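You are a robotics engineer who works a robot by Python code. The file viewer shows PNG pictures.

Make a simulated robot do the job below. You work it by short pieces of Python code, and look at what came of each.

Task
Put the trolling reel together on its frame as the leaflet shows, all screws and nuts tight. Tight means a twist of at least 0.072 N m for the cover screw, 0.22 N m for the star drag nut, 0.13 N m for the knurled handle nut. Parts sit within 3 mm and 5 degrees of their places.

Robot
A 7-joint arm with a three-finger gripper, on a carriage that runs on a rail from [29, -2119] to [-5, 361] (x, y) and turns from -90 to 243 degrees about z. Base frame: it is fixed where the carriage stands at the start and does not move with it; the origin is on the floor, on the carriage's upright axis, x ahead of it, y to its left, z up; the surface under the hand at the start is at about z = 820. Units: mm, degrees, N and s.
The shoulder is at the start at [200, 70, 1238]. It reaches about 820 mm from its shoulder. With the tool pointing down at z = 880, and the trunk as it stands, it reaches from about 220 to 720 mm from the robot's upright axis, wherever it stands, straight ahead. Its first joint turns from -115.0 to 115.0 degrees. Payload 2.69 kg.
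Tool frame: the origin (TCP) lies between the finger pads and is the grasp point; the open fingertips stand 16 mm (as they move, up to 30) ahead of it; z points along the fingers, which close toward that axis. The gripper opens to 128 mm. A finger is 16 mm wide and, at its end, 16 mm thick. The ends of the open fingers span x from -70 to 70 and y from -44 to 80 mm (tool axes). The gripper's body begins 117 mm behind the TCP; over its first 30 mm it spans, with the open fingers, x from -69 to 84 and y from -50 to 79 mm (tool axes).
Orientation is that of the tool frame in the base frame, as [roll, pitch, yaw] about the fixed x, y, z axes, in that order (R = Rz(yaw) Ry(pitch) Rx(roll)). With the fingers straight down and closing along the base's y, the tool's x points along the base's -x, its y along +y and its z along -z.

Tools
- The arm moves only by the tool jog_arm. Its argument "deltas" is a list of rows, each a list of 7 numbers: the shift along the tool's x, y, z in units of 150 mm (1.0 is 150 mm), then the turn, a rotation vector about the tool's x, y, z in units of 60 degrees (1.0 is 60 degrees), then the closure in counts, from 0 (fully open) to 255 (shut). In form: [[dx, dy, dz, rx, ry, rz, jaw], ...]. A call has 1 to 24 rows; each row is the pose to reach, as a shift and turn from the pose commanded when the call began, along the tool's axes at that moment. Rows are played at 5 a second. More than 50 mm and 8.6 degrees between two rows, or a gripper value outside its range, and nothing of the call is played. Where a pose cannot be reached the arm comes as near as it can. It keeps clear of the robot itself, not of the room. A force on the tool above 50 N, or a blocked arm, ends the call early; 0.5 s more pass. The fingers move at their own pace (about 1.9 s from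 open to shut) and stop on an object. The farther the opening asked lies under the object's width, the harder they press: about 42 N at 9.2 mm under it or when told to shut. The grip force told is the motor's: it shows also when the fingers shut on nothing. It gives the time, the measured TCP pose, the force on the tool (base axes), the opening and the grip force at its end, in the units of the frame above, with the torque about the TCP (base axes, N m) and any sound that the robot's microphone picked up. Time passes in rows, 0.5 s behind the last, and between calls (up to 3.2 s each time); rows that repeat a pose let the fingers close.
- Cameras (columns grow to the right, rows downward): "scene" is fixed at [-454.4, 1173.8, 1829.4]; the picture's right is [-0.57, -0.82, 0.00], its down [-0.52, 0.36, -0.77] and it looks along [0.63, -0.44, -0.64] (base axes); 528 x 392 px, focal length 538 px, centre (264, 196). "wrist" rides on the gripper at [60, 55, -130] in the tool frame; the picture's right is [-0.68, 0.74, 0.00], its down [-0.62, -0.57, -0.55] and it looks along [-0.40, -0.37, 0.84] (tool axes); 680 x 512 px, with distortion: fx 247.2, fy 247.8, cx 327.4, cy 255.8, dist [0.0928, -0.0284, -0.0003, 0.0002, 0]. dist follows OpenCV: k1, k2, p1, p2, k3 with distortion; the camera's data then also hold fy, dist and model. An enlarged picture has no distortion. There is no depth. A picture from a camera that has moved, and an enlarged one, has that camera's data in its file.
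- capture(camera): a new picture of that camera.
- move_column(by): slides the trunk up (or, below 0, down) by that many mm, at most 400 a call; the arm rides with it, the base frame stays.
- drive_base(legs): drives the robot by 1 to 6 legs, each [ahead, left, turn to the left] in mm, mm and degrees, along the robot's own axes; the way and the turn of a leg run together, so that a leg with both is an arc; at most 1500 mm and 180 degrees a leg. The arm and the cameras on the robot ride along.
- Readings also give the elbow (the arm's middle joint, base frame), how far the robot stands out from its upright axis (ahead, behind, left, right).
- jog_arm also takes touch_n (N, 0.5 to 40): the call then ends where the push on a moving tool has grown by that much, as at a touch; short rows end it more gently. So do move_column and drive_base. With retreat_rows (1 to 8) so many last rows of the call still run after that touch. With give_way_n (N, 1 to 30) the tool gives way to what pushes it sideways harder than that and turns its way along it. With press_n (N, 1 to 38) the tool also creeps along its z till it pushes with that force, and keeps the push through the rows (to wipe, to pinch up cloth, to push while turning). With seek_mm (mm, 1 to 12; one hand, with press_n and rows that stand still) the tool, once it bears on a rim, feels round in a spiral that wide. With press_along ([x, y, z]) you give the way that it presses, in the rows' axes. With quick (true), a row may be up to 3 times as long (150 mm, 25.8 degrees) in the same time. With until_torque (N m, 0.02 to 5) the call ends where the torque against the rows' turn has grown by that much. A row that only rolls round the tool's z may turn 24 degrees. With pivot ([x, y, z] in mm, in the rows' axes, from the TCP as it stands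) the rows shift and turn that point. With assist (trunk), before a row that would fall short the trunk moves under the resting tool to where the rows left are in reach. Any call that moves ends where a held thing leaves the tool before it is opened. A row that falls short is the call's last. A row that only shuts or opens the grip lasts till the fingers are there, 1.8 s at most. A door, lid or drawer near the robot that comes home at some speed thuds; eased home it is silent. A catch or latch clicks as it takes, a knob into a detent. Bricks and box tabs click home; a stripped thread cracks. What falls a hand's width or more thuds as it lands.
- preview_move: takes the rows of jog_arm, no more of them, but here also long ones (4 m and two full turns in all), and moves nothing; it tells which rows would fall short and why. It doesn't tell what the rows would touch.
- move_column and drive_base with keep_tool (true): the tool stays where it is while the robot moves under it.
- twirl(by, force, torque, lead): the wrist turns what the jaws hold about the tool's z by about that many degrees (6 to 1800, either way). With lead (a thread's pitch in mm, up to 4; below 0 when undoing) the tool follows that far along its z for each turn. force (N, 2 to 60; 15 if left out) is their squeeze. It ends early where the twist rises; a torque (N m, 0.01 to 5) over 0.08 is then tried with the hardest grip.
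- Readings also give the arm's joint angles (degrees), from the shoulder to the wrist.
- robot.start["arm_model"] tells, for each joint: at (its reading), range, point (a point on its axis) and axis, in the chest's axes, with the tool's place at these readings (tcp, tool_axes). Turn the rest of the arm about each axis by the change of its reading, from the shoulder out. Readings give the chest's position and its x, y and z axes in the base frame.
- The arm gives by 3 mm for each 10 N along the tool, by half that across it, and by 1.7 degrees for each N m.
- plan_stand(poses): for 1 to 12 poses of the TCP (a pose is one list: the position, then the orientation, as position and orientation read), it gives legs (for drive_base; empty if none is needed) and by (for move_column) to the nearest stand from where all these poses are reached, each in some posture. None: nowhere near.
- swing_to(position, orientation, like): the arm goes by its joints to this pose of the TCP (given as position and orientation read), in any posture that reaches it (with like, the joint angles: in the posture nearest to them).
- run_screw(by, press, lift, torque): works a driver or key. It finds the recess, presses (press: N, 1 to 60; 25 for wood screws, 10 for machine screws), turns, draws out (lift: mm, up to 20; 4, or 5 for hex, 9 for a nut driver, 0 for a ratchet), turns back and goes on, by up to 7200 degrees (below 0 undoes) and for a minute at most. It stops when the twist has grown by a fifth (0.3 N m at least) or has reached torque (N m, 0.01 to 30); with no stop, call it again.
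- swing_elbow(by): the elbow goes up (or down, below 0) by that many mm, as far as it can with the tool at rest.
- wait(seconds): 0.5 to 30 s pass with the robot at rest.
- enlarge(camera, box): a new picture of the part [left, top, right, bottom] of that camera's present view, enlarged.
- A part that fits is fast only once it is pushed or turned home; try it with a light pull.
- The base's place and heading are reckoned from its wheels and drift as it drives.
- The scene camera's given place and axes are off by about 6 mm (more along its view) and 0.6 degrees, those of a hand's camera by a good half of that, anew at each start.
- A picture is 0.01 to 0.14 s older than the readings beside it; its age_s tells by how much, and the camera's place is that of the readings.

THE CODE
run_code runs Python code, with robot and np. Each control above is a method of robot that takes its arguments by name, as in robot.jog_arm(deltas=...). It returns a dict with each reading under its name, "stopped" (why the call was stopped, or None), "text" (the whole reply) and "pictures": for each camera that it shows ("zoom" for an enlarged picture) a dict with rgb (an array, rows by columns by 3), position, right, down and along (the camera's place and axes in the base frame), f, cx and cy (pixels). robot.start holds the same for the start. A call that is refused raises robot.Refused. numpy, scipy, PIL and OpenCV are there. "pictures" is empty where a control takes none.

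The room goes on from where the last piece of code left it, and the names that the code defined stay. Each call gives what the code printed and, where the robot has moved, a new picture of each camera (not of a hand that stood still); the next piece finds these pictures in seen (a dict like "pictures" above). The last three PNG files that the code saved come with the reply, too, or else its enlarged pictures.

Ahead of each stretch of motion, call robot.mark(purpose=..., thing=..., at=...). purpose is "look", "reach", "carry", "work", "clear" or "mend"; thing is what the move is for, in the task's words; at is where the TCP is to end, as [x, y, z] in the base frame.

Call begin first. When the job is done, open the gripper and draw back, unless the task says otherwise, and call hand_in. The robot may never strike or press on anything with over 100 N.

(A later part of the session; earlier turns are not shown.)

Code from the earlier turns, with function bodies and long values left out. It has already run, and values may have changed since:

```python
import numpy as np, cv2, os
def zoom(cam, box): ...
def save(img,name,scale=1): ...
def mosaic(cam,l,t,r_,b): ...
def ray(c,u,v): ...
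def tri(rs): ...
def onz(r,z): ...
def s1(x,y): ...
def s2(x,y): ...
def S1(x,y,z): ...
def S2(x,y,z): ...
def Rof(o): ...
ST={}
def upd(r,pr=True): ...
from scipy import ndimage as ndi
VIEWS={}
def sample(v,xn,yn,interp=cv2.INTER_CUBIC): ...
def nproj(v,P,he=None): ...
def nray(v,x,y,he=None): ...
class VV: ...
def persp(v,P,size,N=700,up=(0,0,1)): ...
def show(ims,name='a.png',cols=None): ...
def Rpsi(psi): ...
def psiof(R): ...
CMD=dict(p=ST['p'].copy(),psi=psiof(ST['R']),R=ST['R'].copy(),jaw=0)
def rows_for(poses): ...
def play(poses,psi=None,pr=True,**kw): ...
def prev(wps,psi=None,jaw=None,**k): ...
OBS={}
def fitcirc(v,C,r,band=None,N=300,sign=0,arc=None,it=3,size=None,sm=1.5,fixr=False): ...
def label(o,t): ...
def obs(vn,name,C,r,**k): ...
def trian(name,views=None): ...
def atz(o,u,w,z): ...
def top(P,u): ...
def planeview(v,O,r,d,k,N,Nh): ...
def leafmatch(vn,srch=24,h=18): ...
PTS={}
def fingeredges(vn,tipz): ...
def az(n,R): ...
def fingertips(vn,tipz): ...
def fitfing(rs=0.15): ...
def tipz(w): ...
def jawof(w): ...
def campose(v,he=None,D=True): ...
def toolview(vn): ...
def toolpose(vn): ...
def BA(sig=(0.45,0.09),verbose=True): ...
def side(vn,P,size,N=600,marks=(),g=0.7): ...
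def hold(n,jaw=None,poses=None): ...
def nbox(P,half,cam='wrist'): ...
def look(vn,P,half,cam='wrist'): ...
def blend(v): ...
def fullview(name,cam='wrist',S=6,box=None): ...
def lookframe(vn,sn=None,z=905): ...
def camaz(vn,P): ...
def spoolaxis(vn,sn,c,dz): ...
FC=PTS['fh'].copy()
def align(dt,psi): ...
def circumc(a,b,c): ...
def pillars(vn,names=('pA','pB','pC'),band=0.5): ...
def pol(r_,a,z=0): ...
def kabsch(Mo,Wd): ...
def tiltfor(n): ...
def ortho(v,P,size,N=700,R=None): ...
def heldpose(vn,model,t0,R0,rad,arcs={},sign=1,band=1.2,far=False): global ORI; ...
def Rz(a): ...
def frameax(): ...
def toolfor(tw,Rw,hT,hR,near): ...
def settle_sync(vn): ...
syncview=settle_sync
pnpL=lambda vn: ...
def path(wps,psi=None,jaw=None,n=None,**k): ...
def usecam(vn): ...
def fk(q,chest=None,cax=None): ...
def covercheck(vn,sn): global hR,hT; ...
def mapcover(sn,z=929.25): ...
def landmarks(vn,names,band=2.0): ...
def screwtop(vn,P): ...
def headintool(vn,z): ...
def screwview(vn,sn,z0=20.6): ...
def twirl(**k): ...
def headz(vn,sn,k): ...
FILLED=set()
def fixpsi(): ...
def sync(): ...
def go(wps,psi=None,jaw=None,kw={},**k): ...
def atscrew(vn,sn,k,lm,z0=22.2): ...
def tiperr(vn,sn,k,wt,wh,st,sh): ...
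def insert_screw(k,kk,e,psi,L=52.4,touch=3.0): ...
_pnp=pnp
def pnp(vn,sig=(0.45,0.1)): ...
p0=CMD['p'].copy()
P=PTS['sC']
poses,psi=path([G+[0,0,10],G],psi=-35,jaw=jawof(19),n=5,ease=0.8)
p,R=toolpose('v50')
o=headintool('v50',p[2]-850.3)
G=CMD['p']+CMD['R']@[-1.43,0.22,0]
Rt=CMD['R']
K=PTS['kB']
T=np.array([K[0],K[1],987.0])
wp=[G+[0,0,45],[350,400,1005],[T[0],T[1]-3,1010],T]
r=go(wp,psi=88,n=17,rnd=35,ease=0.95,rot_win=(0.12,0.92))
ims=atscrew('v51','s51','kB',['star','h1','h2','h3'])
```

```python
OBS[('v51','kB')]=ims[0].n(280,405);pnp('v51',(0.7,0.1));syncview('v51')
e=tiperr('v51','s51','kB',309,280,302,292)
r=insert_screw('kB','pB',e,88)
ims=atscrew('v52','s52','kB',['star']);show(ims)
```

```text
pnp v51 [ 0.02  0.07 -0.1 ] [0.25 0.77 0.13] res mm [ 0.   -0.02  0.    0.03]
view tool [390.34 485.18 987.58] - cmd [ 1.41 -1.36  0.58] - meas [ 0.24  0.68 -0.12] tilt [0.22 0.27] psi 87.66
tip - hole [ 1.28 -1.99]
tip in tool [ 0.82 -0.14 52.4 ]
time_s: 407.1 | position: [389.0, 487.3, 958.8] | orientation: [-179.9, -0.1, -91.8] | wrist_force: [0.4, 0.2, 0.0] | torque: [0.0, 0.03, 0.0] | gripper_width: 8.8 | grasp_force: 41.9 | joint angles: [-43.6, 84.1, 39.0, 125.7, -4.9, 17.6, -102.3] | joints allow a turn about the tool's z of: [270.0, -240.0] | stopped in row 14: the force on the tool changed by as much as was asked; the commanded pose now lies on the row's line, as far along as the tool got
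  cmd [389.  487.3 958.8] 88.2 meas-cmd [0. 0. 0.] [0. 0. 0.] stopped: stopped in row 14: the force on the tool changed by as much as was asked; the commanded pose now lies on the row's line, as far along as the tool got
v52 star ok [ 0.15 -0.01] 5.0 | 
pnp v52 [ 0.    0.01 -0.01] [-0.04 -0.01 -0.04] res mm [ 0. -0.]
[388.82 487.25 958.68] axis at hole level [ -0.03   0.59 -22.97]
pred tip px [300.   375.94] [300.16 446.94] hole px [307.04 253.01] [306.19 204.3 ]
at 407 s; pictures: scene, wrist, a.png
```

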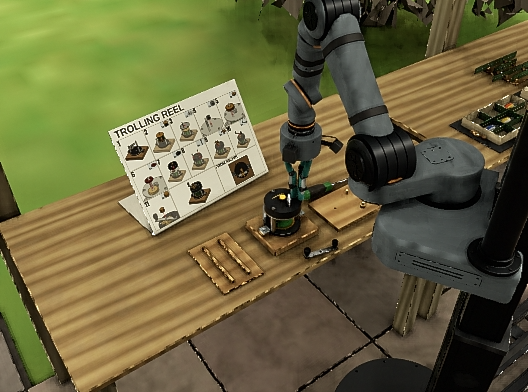

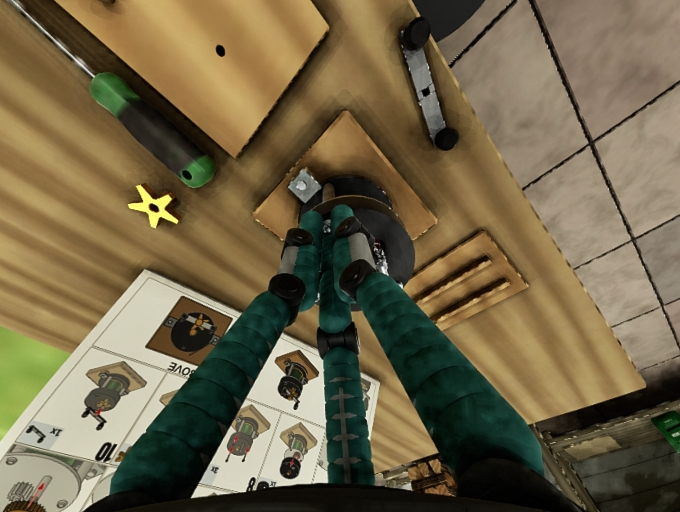

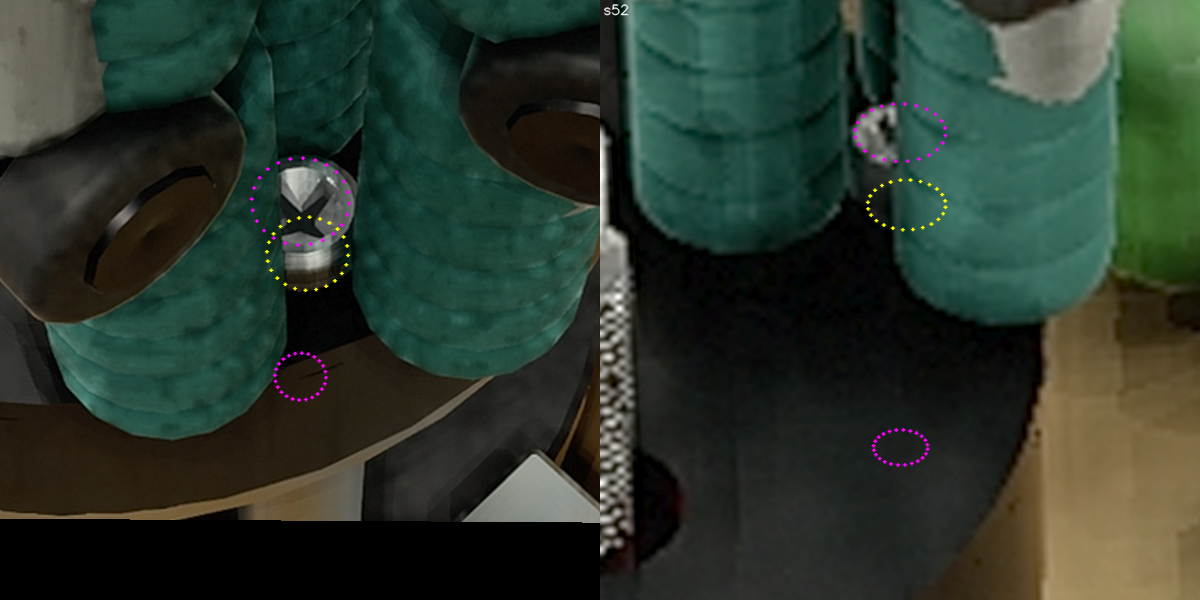

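```python
robot.mark(purpose='work',thing='cover screw',at=[388.7,487.0,957.2])
r=twirl(by=1800,force=25,lead=0.5,torque=0.11)
show(headz('v53','s53','kB'))
```

```text
time_s: 473.4 | position: [389.4, 487.2, 958.4] | orientation: [-179.7, 0.3, 17.7] | wrist_force: [-0.4, 0.1, -0.2] | mean force: [-0.21, -0.19, -0.47] | torque: [0.0, -0.02, 0.0] | gripper_width: 15.3 | grasp_force: 0.1 | joint angles: [-41.2, 81.8, 38.8, 126.5, -4.2, 17.6, 147.7] | fingers rolled: 1330.0 | strokes: 8

no landmarks v53
tool [389.08 487.16 958.31] [0.4 0.2]
at 473 s; pictures: scene, wrist, a.png
```

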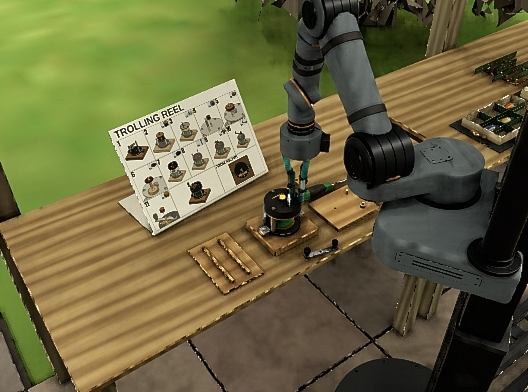

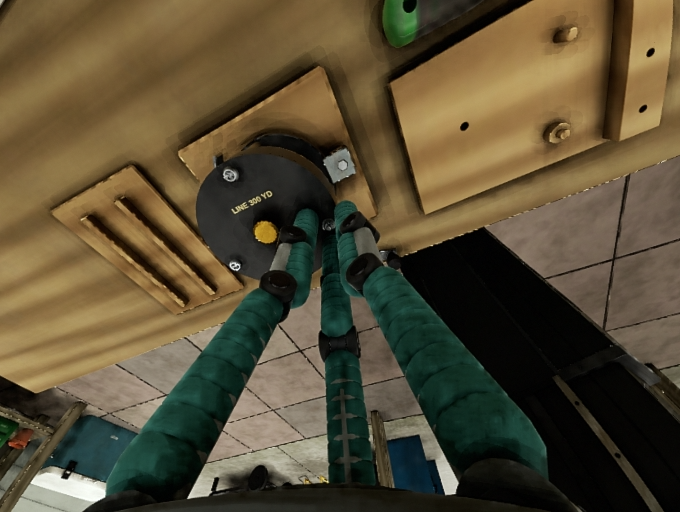

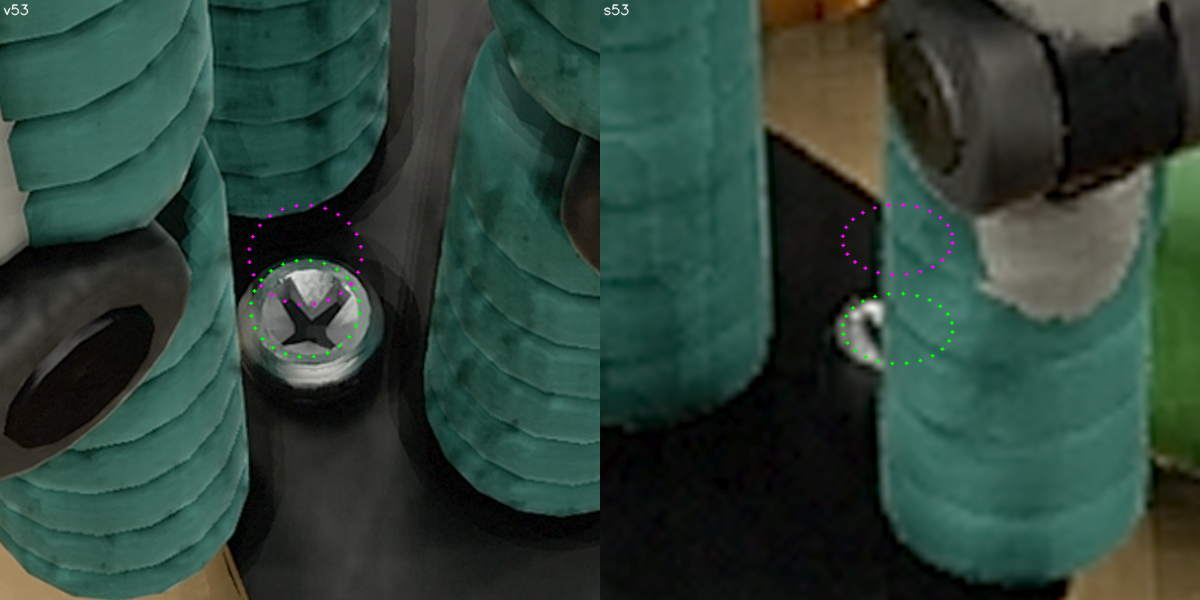

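```python
r=twirl(by=720,force=25,lead=0.8,torque=0.11)
show(headz('v54','s54','kB'))
```

```text
time_s: 495.6 | position: [388.4, 486.5, 957.6] | orientation: [-179.7, -0.2, 84.5] | wrist_force: [0.1, -0.1, 0.4] | mean force: [0.08, -0.18, 0.02] | torque: [0.01, 0.03, 0.01] | gripper_width: 14.7 | grasp_force: 0.5 | joint angles: [-32.3, 71.9, 37.0, 133.1, -2.1, 11.7, 82.8] | fingers rolled: 134.0 | strokes: 3 | stopped: the twist at the wrist rose to the torque asked for
v54 star rejected [-0.31  0.48] 4.41 | v54 h1 ok [0.11 0.19] 2.68 | 
pnp v54 [-0.01  0.   -0.01] [-0.03 -0.01  0.03] res mm [-0.  0.]
tool [388.35 486.36 957.63] [-0.33 -0.6 ]
at 496 s; pictures: scene, wrist, a.png
```

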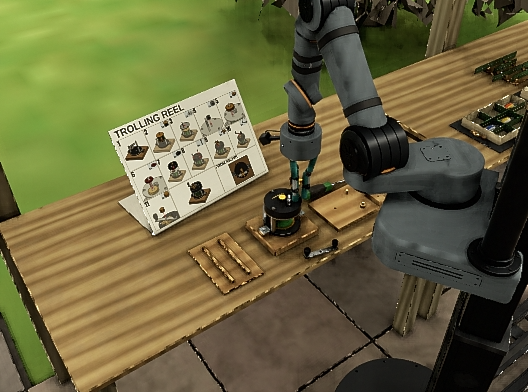

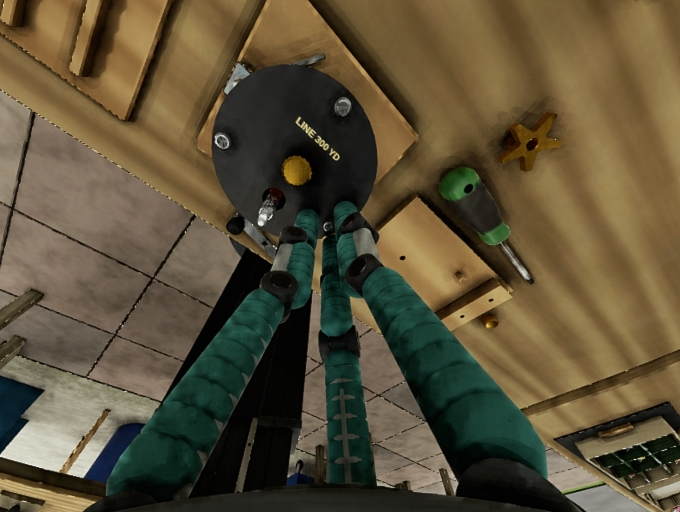

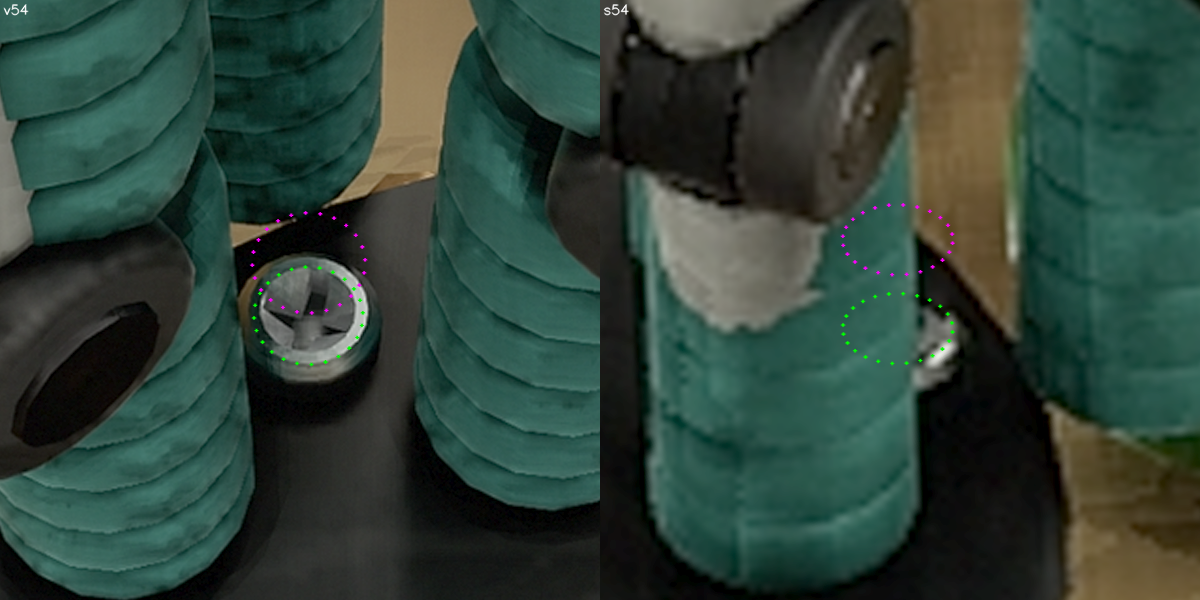

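```python
FILLED.add('kB')
look('v54',PTS['star']-[0,0,12],35);look('v54',[FC[0]-10,FC[1],945],35);look('v54',[PTS['pA'],PTS['pC']]+np.array([0,0,23]),8)
St=PTS['star']
a=ortho(VIEWS['v1'],St,56,700);a.draw(St)
b=side('s0',St-[0,0,15],60,600);c=side('v54',St-[0,0,15],60,600)
for o in (b,c):
    for z,r_ in ((0,5),(-30,7)): o.circ(St+[0,0,z],r_,n=24)
show([a,b,c])
d=side('s49',[FC[0]-10,FC[1],945],70,800);e_=side('v54',[FC[0]-10,FC[1],945],70,800)
for o in (d,e_):
    o.circ([FC[0],FC[1]-0.4,941.25],8.5,n=24)
    for z,r_ in ((965.2,1.5),(950.6,4)): o.circ([377.3,527.1,z],r_,n=24)
show([d,e_],'b.png')
```

```text
at 496 s; pictures: b.png
```

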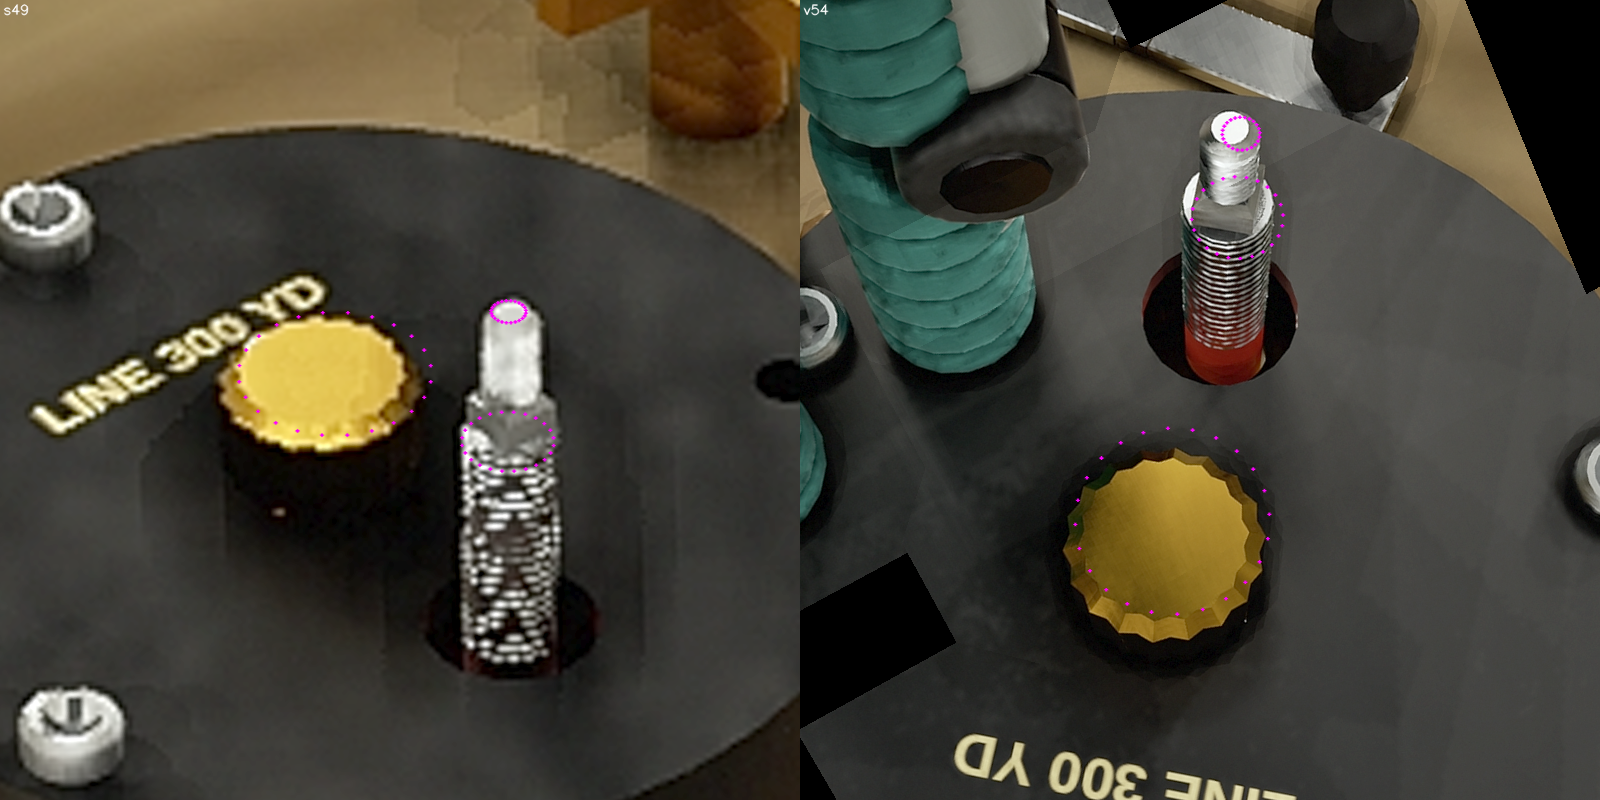

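View /workdir/runs/start0/a.png

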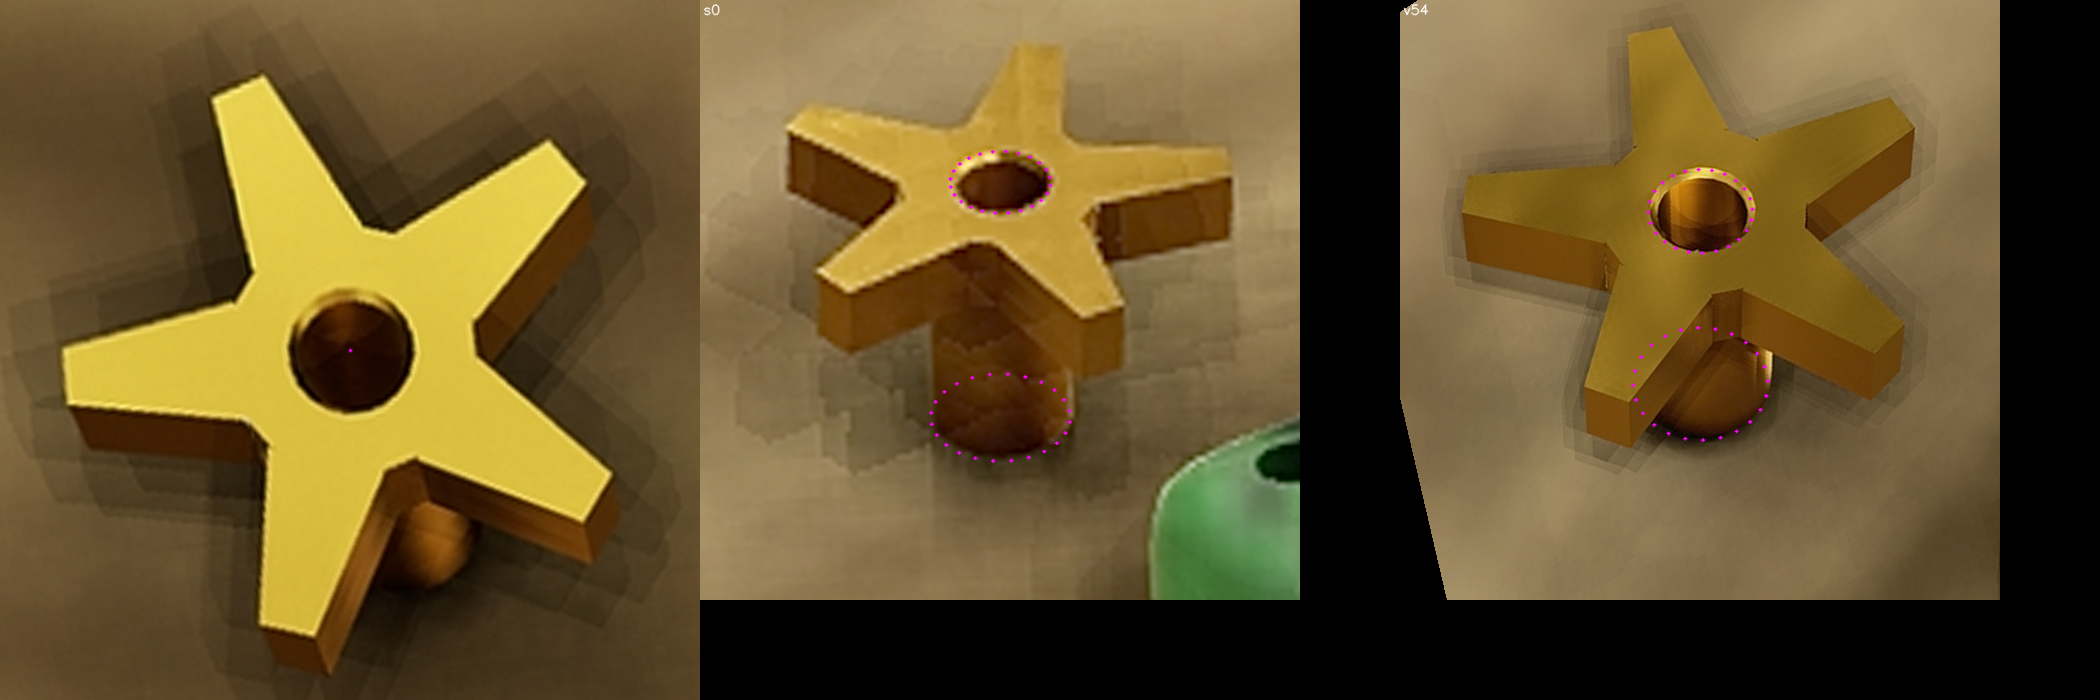

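```python
def starpoly(a0=0):
    P=[]
    for k in range(5):
        Rr=Rz(a0+72*k)[:2,:2];P+=[Rr@np.array(q) for q in ((8.8,-4.7),(23,-2.25),(23,2.25),(8.8,4.7))]
    return np.array(P)
SPy=starpoly()
def sdist(q,P=SPy):
    A_=P;B_=np.roll(P,-1,0);d=B_-A_;t=np.clip(((q-A_)*d).sum(1)/(d*d).sum(1),0,1);C=A_+d*t[:,None];D=np.linalg.norm(q-C,axis=1);i=D.argmin()
    ins=cv2.pointPolygonTest(P.astype(np.float32),(float(q[0]),float(q[1])),False)>0
    return (-D[i] if ins else D[i]),C[i]
from scipy.optimize import minimize
for th in range(0,37,3):
    fs=[pol(1,th+120*k)[:2] for k in range(3)]
    res=[]
    for x0 in ([0,0],[3,0],[-3,0],[0,3],[0,-3],[3,3],[-3,-3],[-3,3],[3,-3],[-6,-4]):
        s=minimize(lambda x:x[2],[*x0,33],constraints=[dict(type='ineq',fun=(lambda x,f=f:sdist(x[:2]+f*x[2])[0]-8)) for f in fs]+[dict(type='ineq',fun=lambda x:81-x[0]**2-x[1]**2)],method='SLSQP')
        if s.success and not any(np.linalg.norm(s.x-r_)<0.3 for r_ in res): res.append(s.x)
    rc=max(next(r_ for r_ in np.arange(35,15,-0.05) if sdist(f*r_)[0]<8) for f in fs)
    print(th,'centred first touch w=%.1f'%(2*(rc-8)),[(np.round(x[:2],1).tolist(),'w=%.1f'%(2*(x[2]-8))) for x in sorted(res,key=lambda x:np.hypot(*x[:2]))])
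```

```text
0 centred first touch w=45.9 [([-2.0, 0.0], 'w=50.0'), ([7.0, -0.0], 'w=32.0')]
3 centred first touch w=46.0 [([7.0, -1.4], 'w=32.1')]
6 centred first touch w=46.2 [([4.2, 4.4], 'w=34.7'), ([6.3, -0.3], 'w=33.7')]
9 centred first touch w=45.8 [([2.9, 4.7], 'w=34.3')]
12 centred first touch w=45.0 [([1.5, 4.7], 'w=33.3')]
15 centred first touch w=45.8 [([-3.4, 4.0], 'w=35.2'), ([0.4, 5.6], 'w=34.3')]
18 centred first touch w=46.2 [([-0.8, 6.0], 'w=34.7'), ([-5.2, 3.5], 'w=33.7')]
21 centred first touch w=46.0 [([-6.5, 3.0], 'w=32.1')]
24 centred first touch w=45.9 [([-5.7, 4.1], 'w=32.0')]
27 centred first touch w=46.0 [([-4.8, 5.2], 'w=32.1')]
30 centred first touch w=46.2 [([-6.0, -1.1], 'w=34.7'), ([-4.9, 3.9], 'w=33.7')]
33 centred first touch w=45.8 [([-4.9, 2.0], 'w=35.2'), ([-5.2, -2.1], 'w=34.3')]
36 centred first touch w=45.0 [([-4.0, -2.9], 'w=33.3')]
at 496 s; pictures: none, as the robot has not moved
```

```python
robot.mark(purpose='clear',thing='cover screw',at=[388.5,486.5,1000])
p0=CMD['p'].copy();Rt=CMD['R']
r=play([(p0+[0,0,dz],Rt,jawof(w_)) for dz,w_ in ((4,16),(18,18),(34,20),(44,22))],pr=False)
St=PTS['star'];SA=23.3;P=St+pol(7,SA);TILT=np.zeros(3)
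robot.mark(purpose='reach',thing='star drag nut',at=[P[0],P[1],872.8])
wp=[[450,440,1002],[P[0],P[1],950],[P[0],P[1],896]]
r=go(wp,psi=SA+30,jaw=jawof(46),n=19,rnd=45,ease=0.95,rot_win=(0.03,0.97),jaw_win=(0.3,0.8))
look('v55',St,35);look('s55',[FC[0],FC[1],935],70,'scene')
landmarks('v55',['h1','h2','h3','star']);look('v55',[[640,430,830],[700,500,920]],20);leafmatch('v55',srch=14);pnp('v55');print(toolpose('v55')[0])
o=ortho(VIEWS['v55'],St,70,700);o.draw(np.c_[starpoly(SA)+St[:2],np.full(20,St[2])],closed=True)
show([o,side('s55',[FC[0],FC[1],935],120,700)])
```

```text
time_s: 501.2 | position: [537.3, 383.8, 896.8] | orientation: [-179.8, 0.2, -126.4] | wrist_force: [0.4, -0.5, 0.2] | torque: [-0.04, 0.01, 0.02] | gripper_width: 45.1 | grasp_force: 0.0 | joint angles: [6.9, 34.7, 54.6, 109.6, -4.5, 18.1, -69.3] | joints allow a turn about the tool's z of: [250.0, -110.0]
  cmd [535.87 384.51 896.  ] 53.3 meas-cmd [ 1.43 -0.71  0.8 ] [ 0.04 -0.28  0.3 ] stopped: None
v55 star ok [ 1.42 -0.62] 5.05 | 
v55 0
pnp v55 [ 0.02  0.03 -0.  ] [-1.2   0.57 -0.23] res mm [ 0.02 -0.02]
[535.94 384.53 896.46]
at 501 s; pictures: scene, wrist, a.png
```

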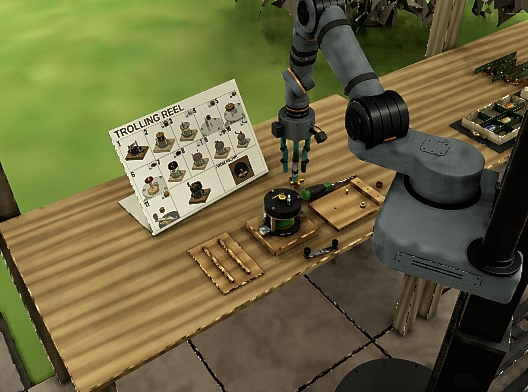

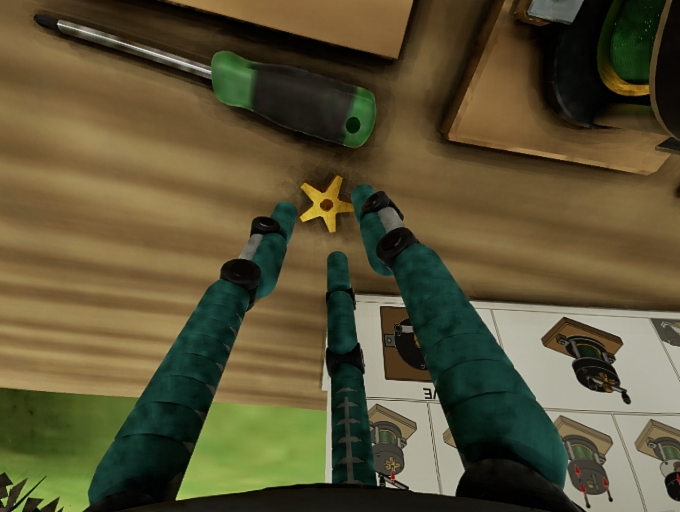

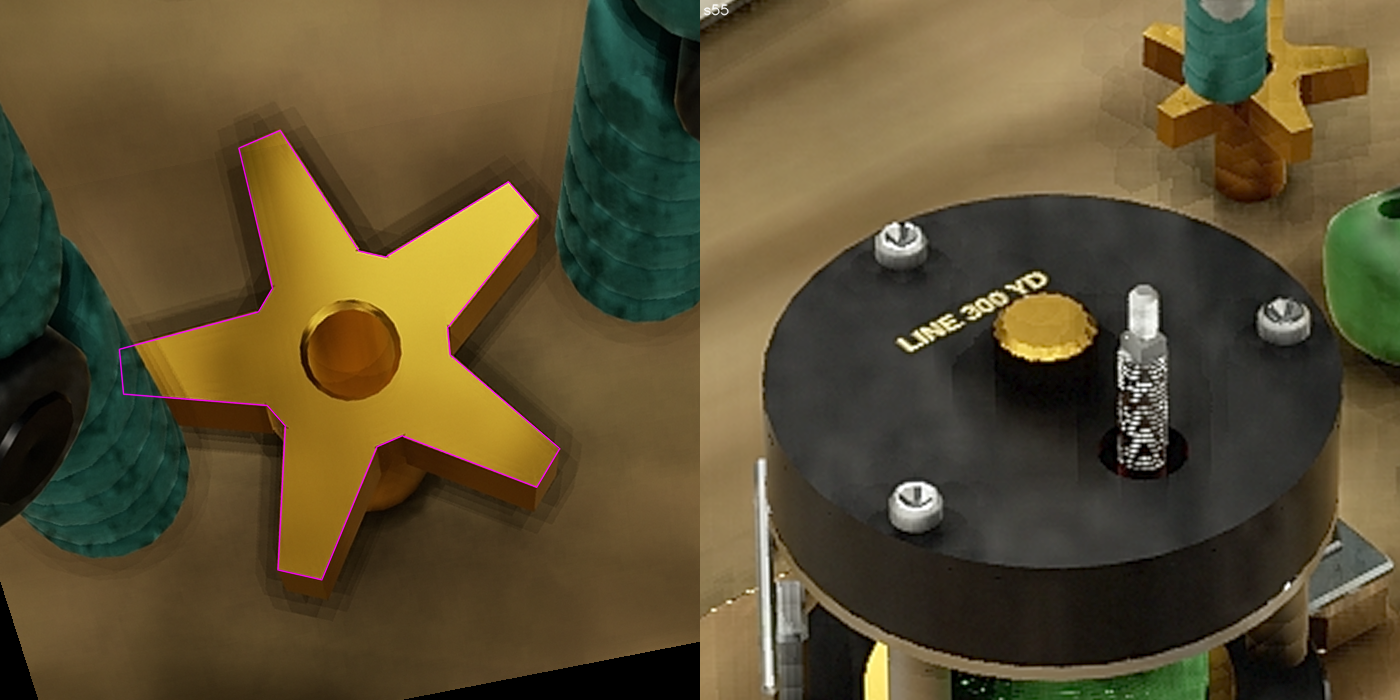

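```python
syncview('v55')
G=np.array([P[0],P[1],873.0])
poses,psi=path([G+[0,0,10],G],psi=SA+30,jaw=jawof(45),n=5,ease=0.8)
r=play(poses+hold(1,poses=poses),psi)
look('v56',St,35);landmarks('v56',['star']);pnp('v56',(0.7,0.1));p,R=toolpose('v56');print(p,p-G)
show([ortho(VIEWS['v56'],St,70,500)])
```

```text
view tool [535.94 384.53 896.46] - cmd [0.07 0.03 0.46] - meas [-1.36  0.73 -0.34] tilt [ 0.05 -0.24] psi 53.56
time_s: 502.7 | position: [536.8, 382.9, 872.3] | orientation: [-179.8, 0.1, -127.0] | wrist_force: [1.0, 0.3, 0.6] | torque: [-0.01, 0.01, 0.02] | gripper_width: 45.1 | grasp_force: 0.1 | joint angles: [7.0, 34.7, 59.0, 107.6, -3.7, 15.3, -68.2] | joints allow a turn about the tool's z of: [250.0, -110.0]
  cmd [535.87 384.51 873.  ] 53.3 meas-cmd [ 0.93 -1.61 -0.7 ] [-0.04 -0.22 -0.3 ] stopped: None
v56 star ok [ 0.72 -0.77] 5.05 | 
pnp v56 [ 0.01  0.   -0.  ] [-0.61  0.77 -0.2 ] res mm [ 0.01 -0.01]
[536.   383.71 872.14] [ 0.14 -0.79 -0.86]
at 503 s; pictures: scene, wrist, a.png
```

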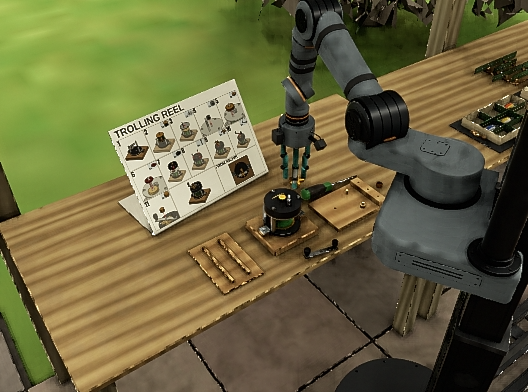

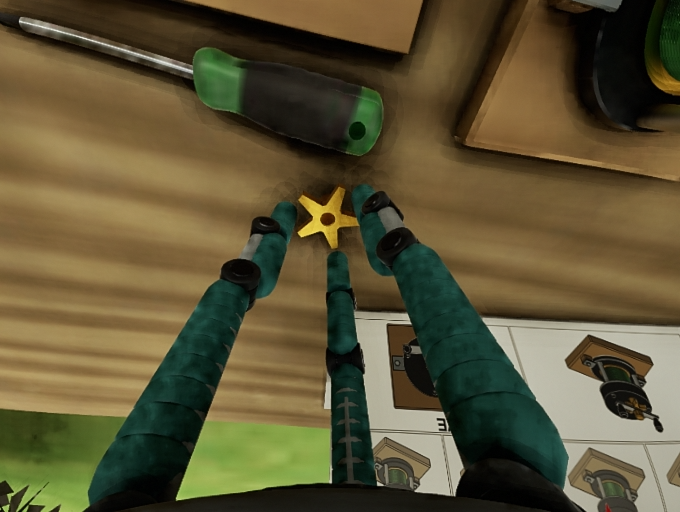

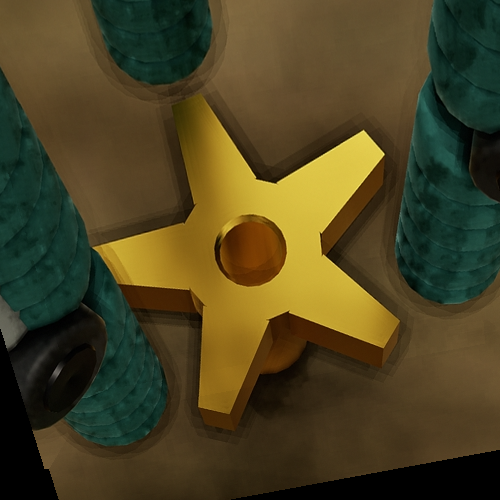

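```python
syncview('v56')
G=np.array([P[0],P[1],872.8]);Rt=Rpsi(SA+30)
r=play([(G,Rt,jawof(41)),(G,Rt,jawof(35)),(G,Rt,jawof(25)),(G,Rt,jawof(25)),(G,Rt,jawof(25))],SA+30)
look('v57',St,35)
def starfit(v,c0,a0,z,R=np.eye(3),show_=True):
    """fit outline (centre xy, angle, scale) on plane z"""
    o=ortho(v,[c0[0],c0[1],z],60,600);im=ndi.gaussian_filter(np.sqrt(o.raw.astype(float)+4),(1,1,0))
    gm=np.sqrt(sum(ndi.sobel(im[...,c],axis=a_)**2 for c in range(3) for a_ in (0,1)))
    base=starpoly(0);pts=[]
    for i in range(20):
        if i%4==3: continue
        pts+=[base[i]+(base[(i+1)%20]-base[i])*t for t in np.linspace(0.1,0.9,12 if i%4!=1 else 5)]
    pts=np.array(pts)
    def W(x): return x[3]*pts@Rz(x[2])[:2,:2].T+x[:2]
    def sc(x,g):
        q=W(x)-o.P[:2];return -np.minimum(ndi.map_coordinates(g,[300-q[:,0]/o.k,300-q[:,1]/o.k],order=1),6).mean()
    x=np.array([c0[0],c0[1],a0,1.0])
    for s_ in (6,3,1):
        g=ndi.gaussian_filter(gm,s_);x=minimize(sc,x,args=(g,),method='Nelder-Mead',options=dict(initial_simplex=x+np.r_[[np.zeros(4)],np.diag([.15*s_,.15*s_,.6*s_,.003*s_])])).x
    o.gam(.8);o.draw(np.c_[x[3]*starpoly(x[2])+x[:2],np.full(20,z)],closed=True);print('star fit',x);return x,o
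tv=toolview('v57');x,o=starfit(tv,-pol(7,210)[:2],210,22.7)
o2_=fitcirc(tv,[x[0],x[1],22.7],5.0,band=0.6);print(o2_.C,o2_.r)
show([o,o2_])
```

```text
view tool [536.   383.71 872.14] - cmd [ 0.14 -0.79 -0.86] - meas [-0.8   0.81 -0.16] tilt [ 0.02 -0.16] psi 52.98
time_s: 504.4 | position: [536.0, 384.6, 872.0] | orientation: [179.7, -0.4, -126.6] | wrist_force: [-0.3, 0.6, -0.2] | mean force: [-0.05, 0.26, -0.03] | torque: [0.01, 0.02, 0.0] | gripper_width: 31.5 | grasp_force: 24.1 | joint angles: [7.1, 34.2, 59.1, 107.0, -5.2, 16.7, -67.4] | joints allow a turn about the tool's z of: [250.0, -110.0]
  cmd [535.87 384.51 872.8 ] 53.3 meas-cmd [ 0.13  0.09 -0.8 ] [-0.14  0.48  0.1 ] stopped: None
star fit [  6.13   3.07 208.95   1.  ]
[ 6.1   3.06 22.7 ] 5.0647853315696585
at 504 s; pictures: scene, wrist, a.png
```

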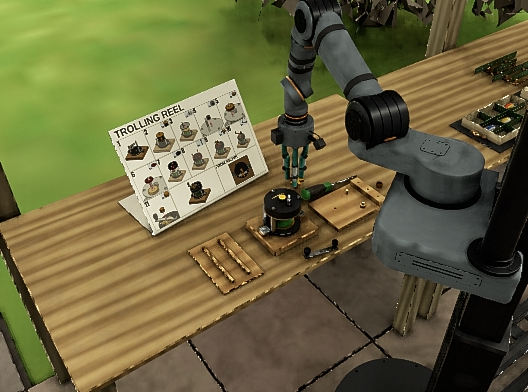

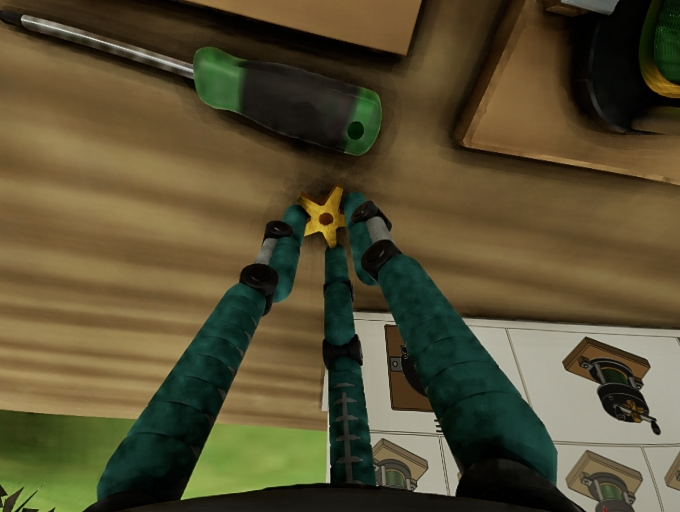

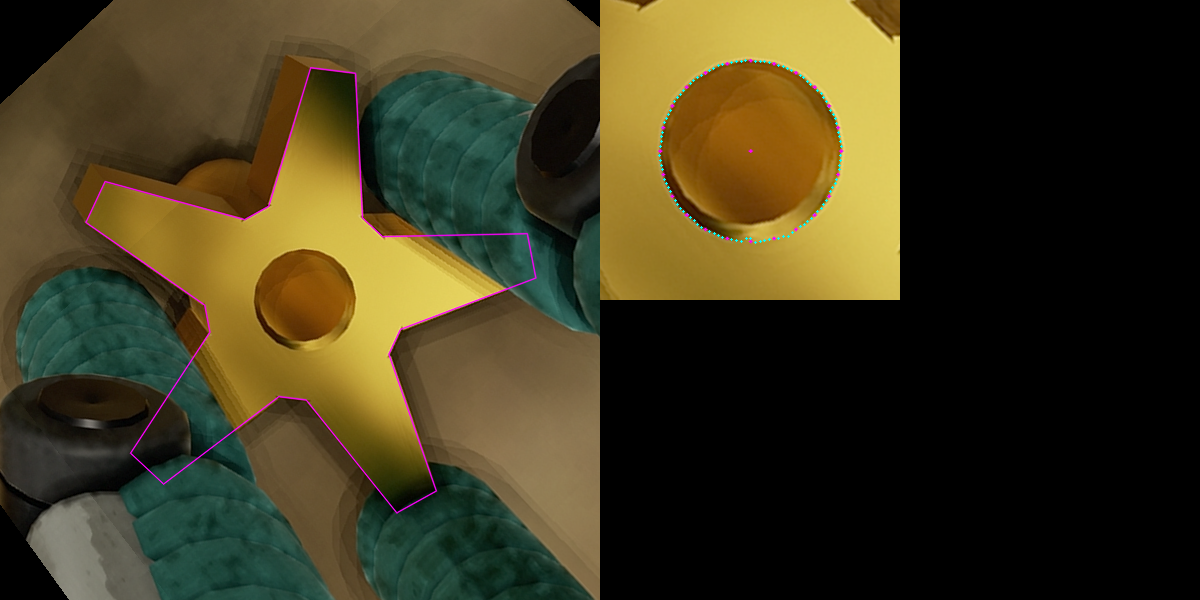

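```python
sO=np.array([6.12,3.07,22.5]);sync()
a=ortho(VIEWS['s55'],[377.3,527.1,965.2],12,300);a.circ(a.P,1.5,n=24)
DS=np.array([377.4,526.9]);ps=135
T=np.array([*DS,1001.5])-Rpsi(ps)@sO
robot.mark(purpose='carry',thing='star drag nut',at=[T[0],T[1],985])
p0=CMD['p']
wp=[p0+[0,0,70],[430,480,1045],[T[0],T[1],1045],T]
r=go(wp,psi=ps,n=15,rnd=35,ease=0.95,rot_win=(0.1,0.85))
look('v58',[*DS,960],40);look('v58',[[*PTS[k][:2],933] for k in('pA','pB','pC')],8);look('s58',[*DS,975],45,'scene')
landmarks('v58',['h1','h2','h3']);look('v58',[[640,430,830],[700,500,920]],20);leafmatch('v58',srch=14);pnp('v58')
show([side('v58',[*DS,965],110,750),side('s58',[*DS,975],90,750),a])
```

```text
time_s: 507.9 | position: [375.4, 534.9, 1024.8] | orientation: [179.8, -0.1, -45.1] | wrist_force: [0.7, 0.5, -0.9] | torque: [-0.02, -0.02, 0.02] | gripper_width: 31.5 | grasp_force: 22.9 | joint angles: [-9.8, 28.4, 16.3, 147.1, -5.1, 19.3, -127.5] | joints allow a turn about the tool's z of: [320.0, -40.0]
  cmd [ 375.24  533.4  1024.  ] 135 meas-cmd [0.16 1.5  0.8 ] [-0.21  0.07 -0.1 ] stopped: None

v58 0
no landmarks v58
at 508 s; pictures: scene, wrist
```

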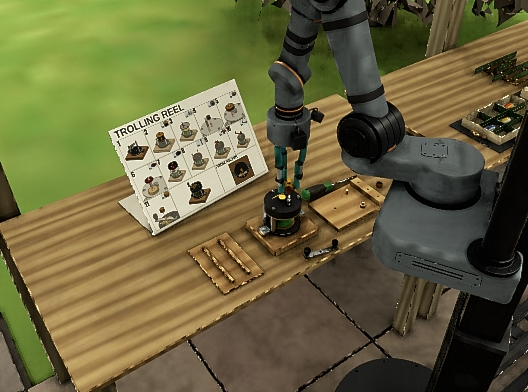

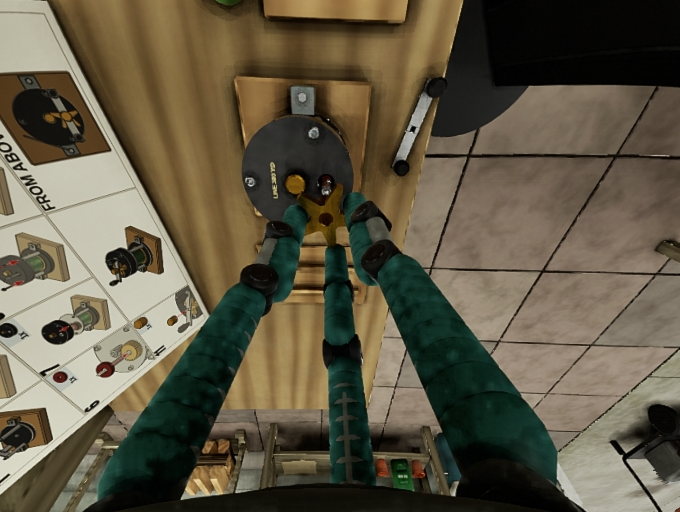

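```python
look('v58',[[590,700,830],[640,760,920]],20);leafmatch('v58',srch=14)
HD=[]
for k in 'ABC':
    PTS['H'+k]=np.array([*PTS['p'+k][:2],933.2])
    for vn in ('s55','v54','v58'):
        o=ortho(VIEWS[vn],PTS['H'+k],12,300);o.circ(o.P,3.3,n=24);HD.append(label(o,vn+k))
show(HD,'b.png',cols=3)
show([side('v58',[*DS,965],110,750),side('s58',[*DS,975],90,750),a])
```

```text
v58 0
at 508 s; pictures: b.png
```

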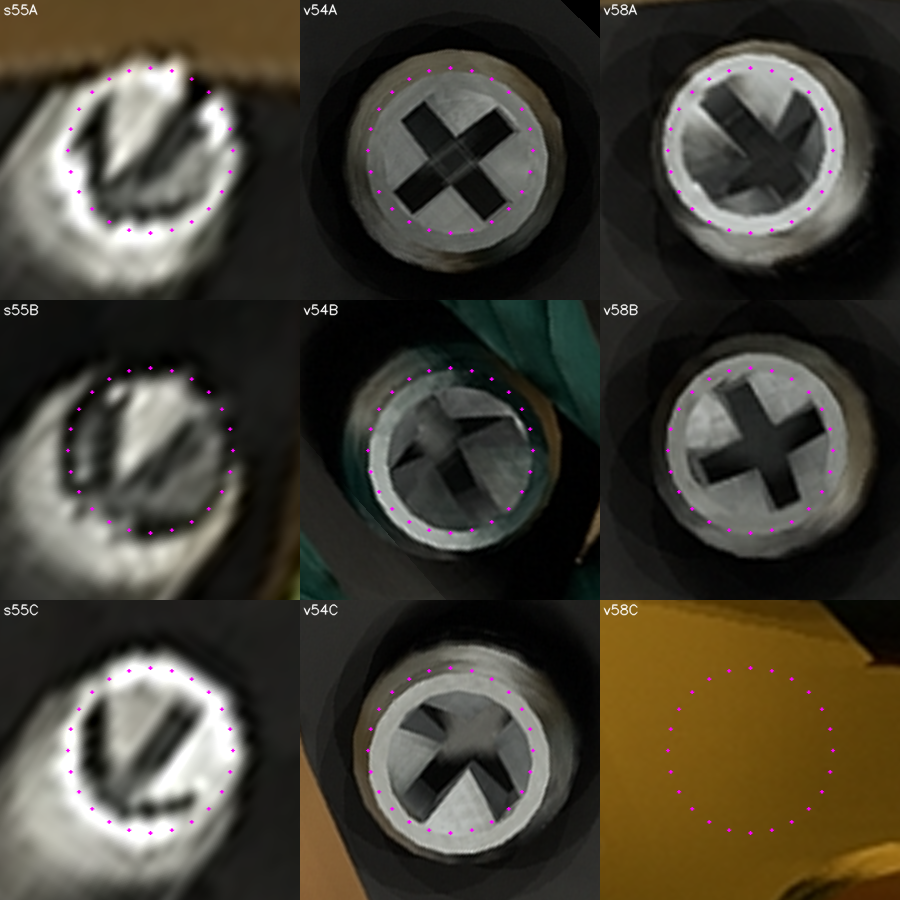

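```python
import inspect
OBS[('v58','HA')]=HD[2].n(154,144); OBS[('v58','HB')]=HD[5].n(157,145)
pnp('v58')
p,R=toolpose('v58');print(p,p-ST['p'],p+R@np.array(sO))
DS=np.array(DS)[:2];print(DS)
a=side('v58',[*DS,965],70,800);b=side('s58',[*DS,965],70,800)
for o in (a,b):
    for z,r_ in((965.2,2.5),(950.6,4),(926.6,4)): o.circ([*DS,z],r_,n=24)
show([a,b])
print(camaz('v58',np.r_[DS,965]),campose(VIEWS['v58'])[0])
```

```text
pnp v58 [ 0.02  0.03 -0.03] [-0.11  0.22 -0.18] res mm [ 0.01 -0.02 -0.    0.03]
[ 375.23  535.25 1024.54] [-0.17  0.35 -0.26] [ 377.33  528.69 1002.05]
[377.4 526.9]
271.47975801626444 [ 379.19  457.7  1155.29]
at 508 s; pictures: a.png
```

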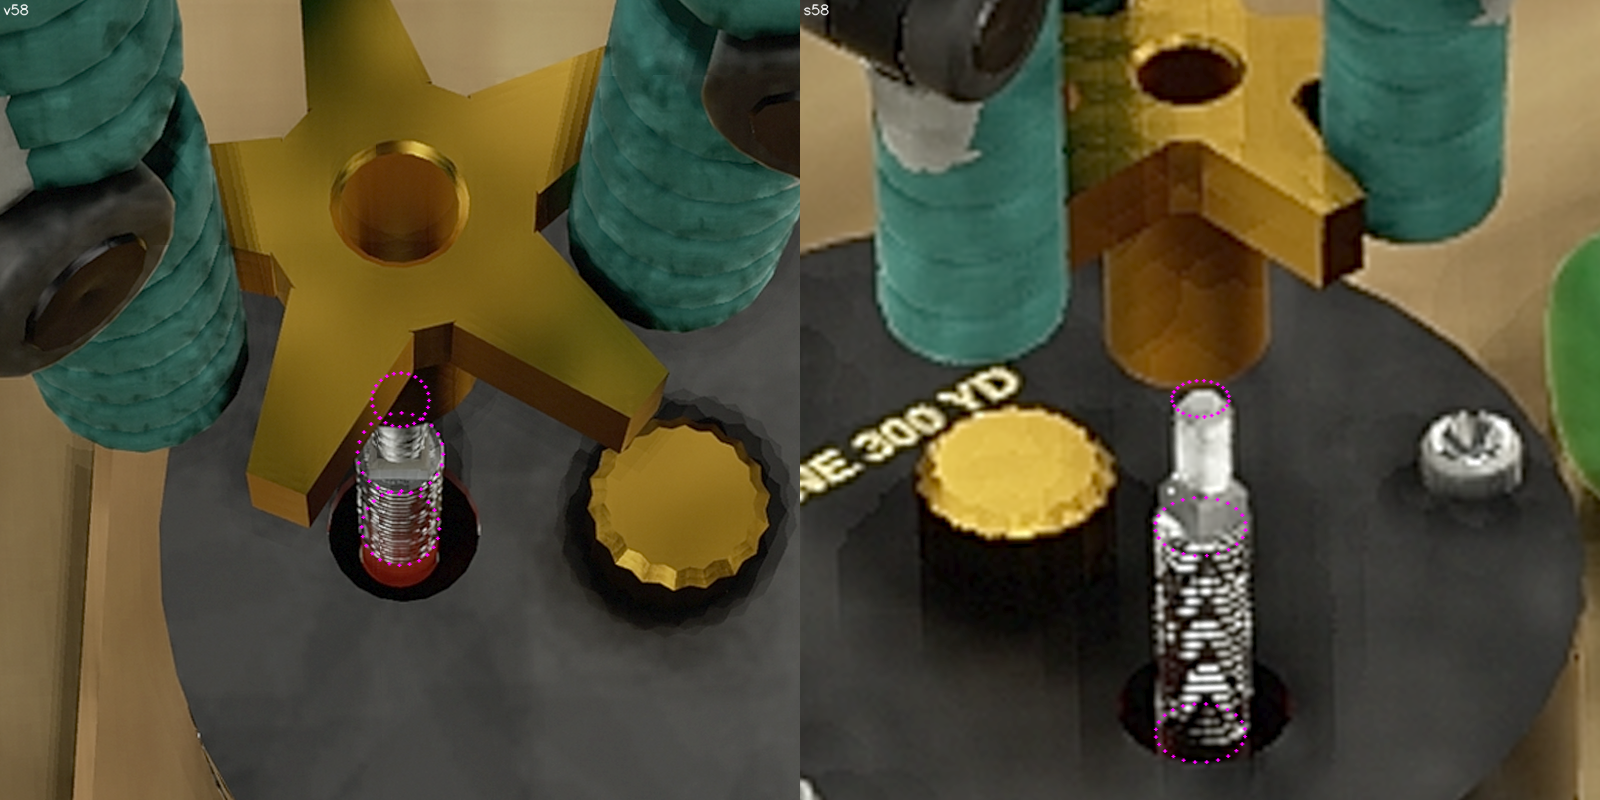

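```python
syncview('v58')
sO=np.array(sO)
def tcp_for(axis,psi,z,off=None):
    off=sO if off is None else off
    q=Rpsi(psi)@off
    return np.array([axis[0]-q[0],axis[1]-q[1],z])
tgt=tcp_for(DS,135,1010.5);print(tgt)
robot.mark(purpose='carry',thing='star drag nut',at=[float(x) for x in tcp_for(DS,135,1003)])
r=go([np.r_[tgt[:2],1020],tgt],135,n=5,kw=dict(touch_n=4))
look('v59',[*DS,950],75);look('s59',[*DS,965],50,cam='scene')
HD=[ortho(VIEWS['v59'],PTS[k],12,300).gam(.7) for k in('HA','HB','HC')]
a=side('v59',[*DS,960],70,800);b=side('s59',[*DS,960],70,800)
show([a,b]);show(HD,'b.png')
```

```text
view tool [ 375.23  535.25 1024.54] - cmd [-0.01  1.85  0.54] - meas [-0.17  0.35 -0.26] tilt [-0.14  0.1 ] psi 134.85
[ 375.24  533.4  1010.5 ]
time_s: 509.4 | position: [376.0, 531.1, 1011.3] | orientation: [-179.7, 0.1, -45.1] | wrist_force: [-1.0, -0.1, 0.3] | torque: [-0.03, -0.02, -0.02] | gripper_width: 31.5 | grasp_force: 23.6 | joint angles: [-17.8, 42.1, 21.1, 145.2, -2.8, 15.6, -133.6] | joints allow a turn about the tool's z of: [320.0, -40.0]
  cmd [ 375.24  533.4  1010.5 ] 135 meas-cmd [ 0.76 -2.3   0.8 ] [ 0.28 -0.14 -0.1 ] stopped: None
at 509 s; pictures: scene, wrist, a.png, b.png
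```

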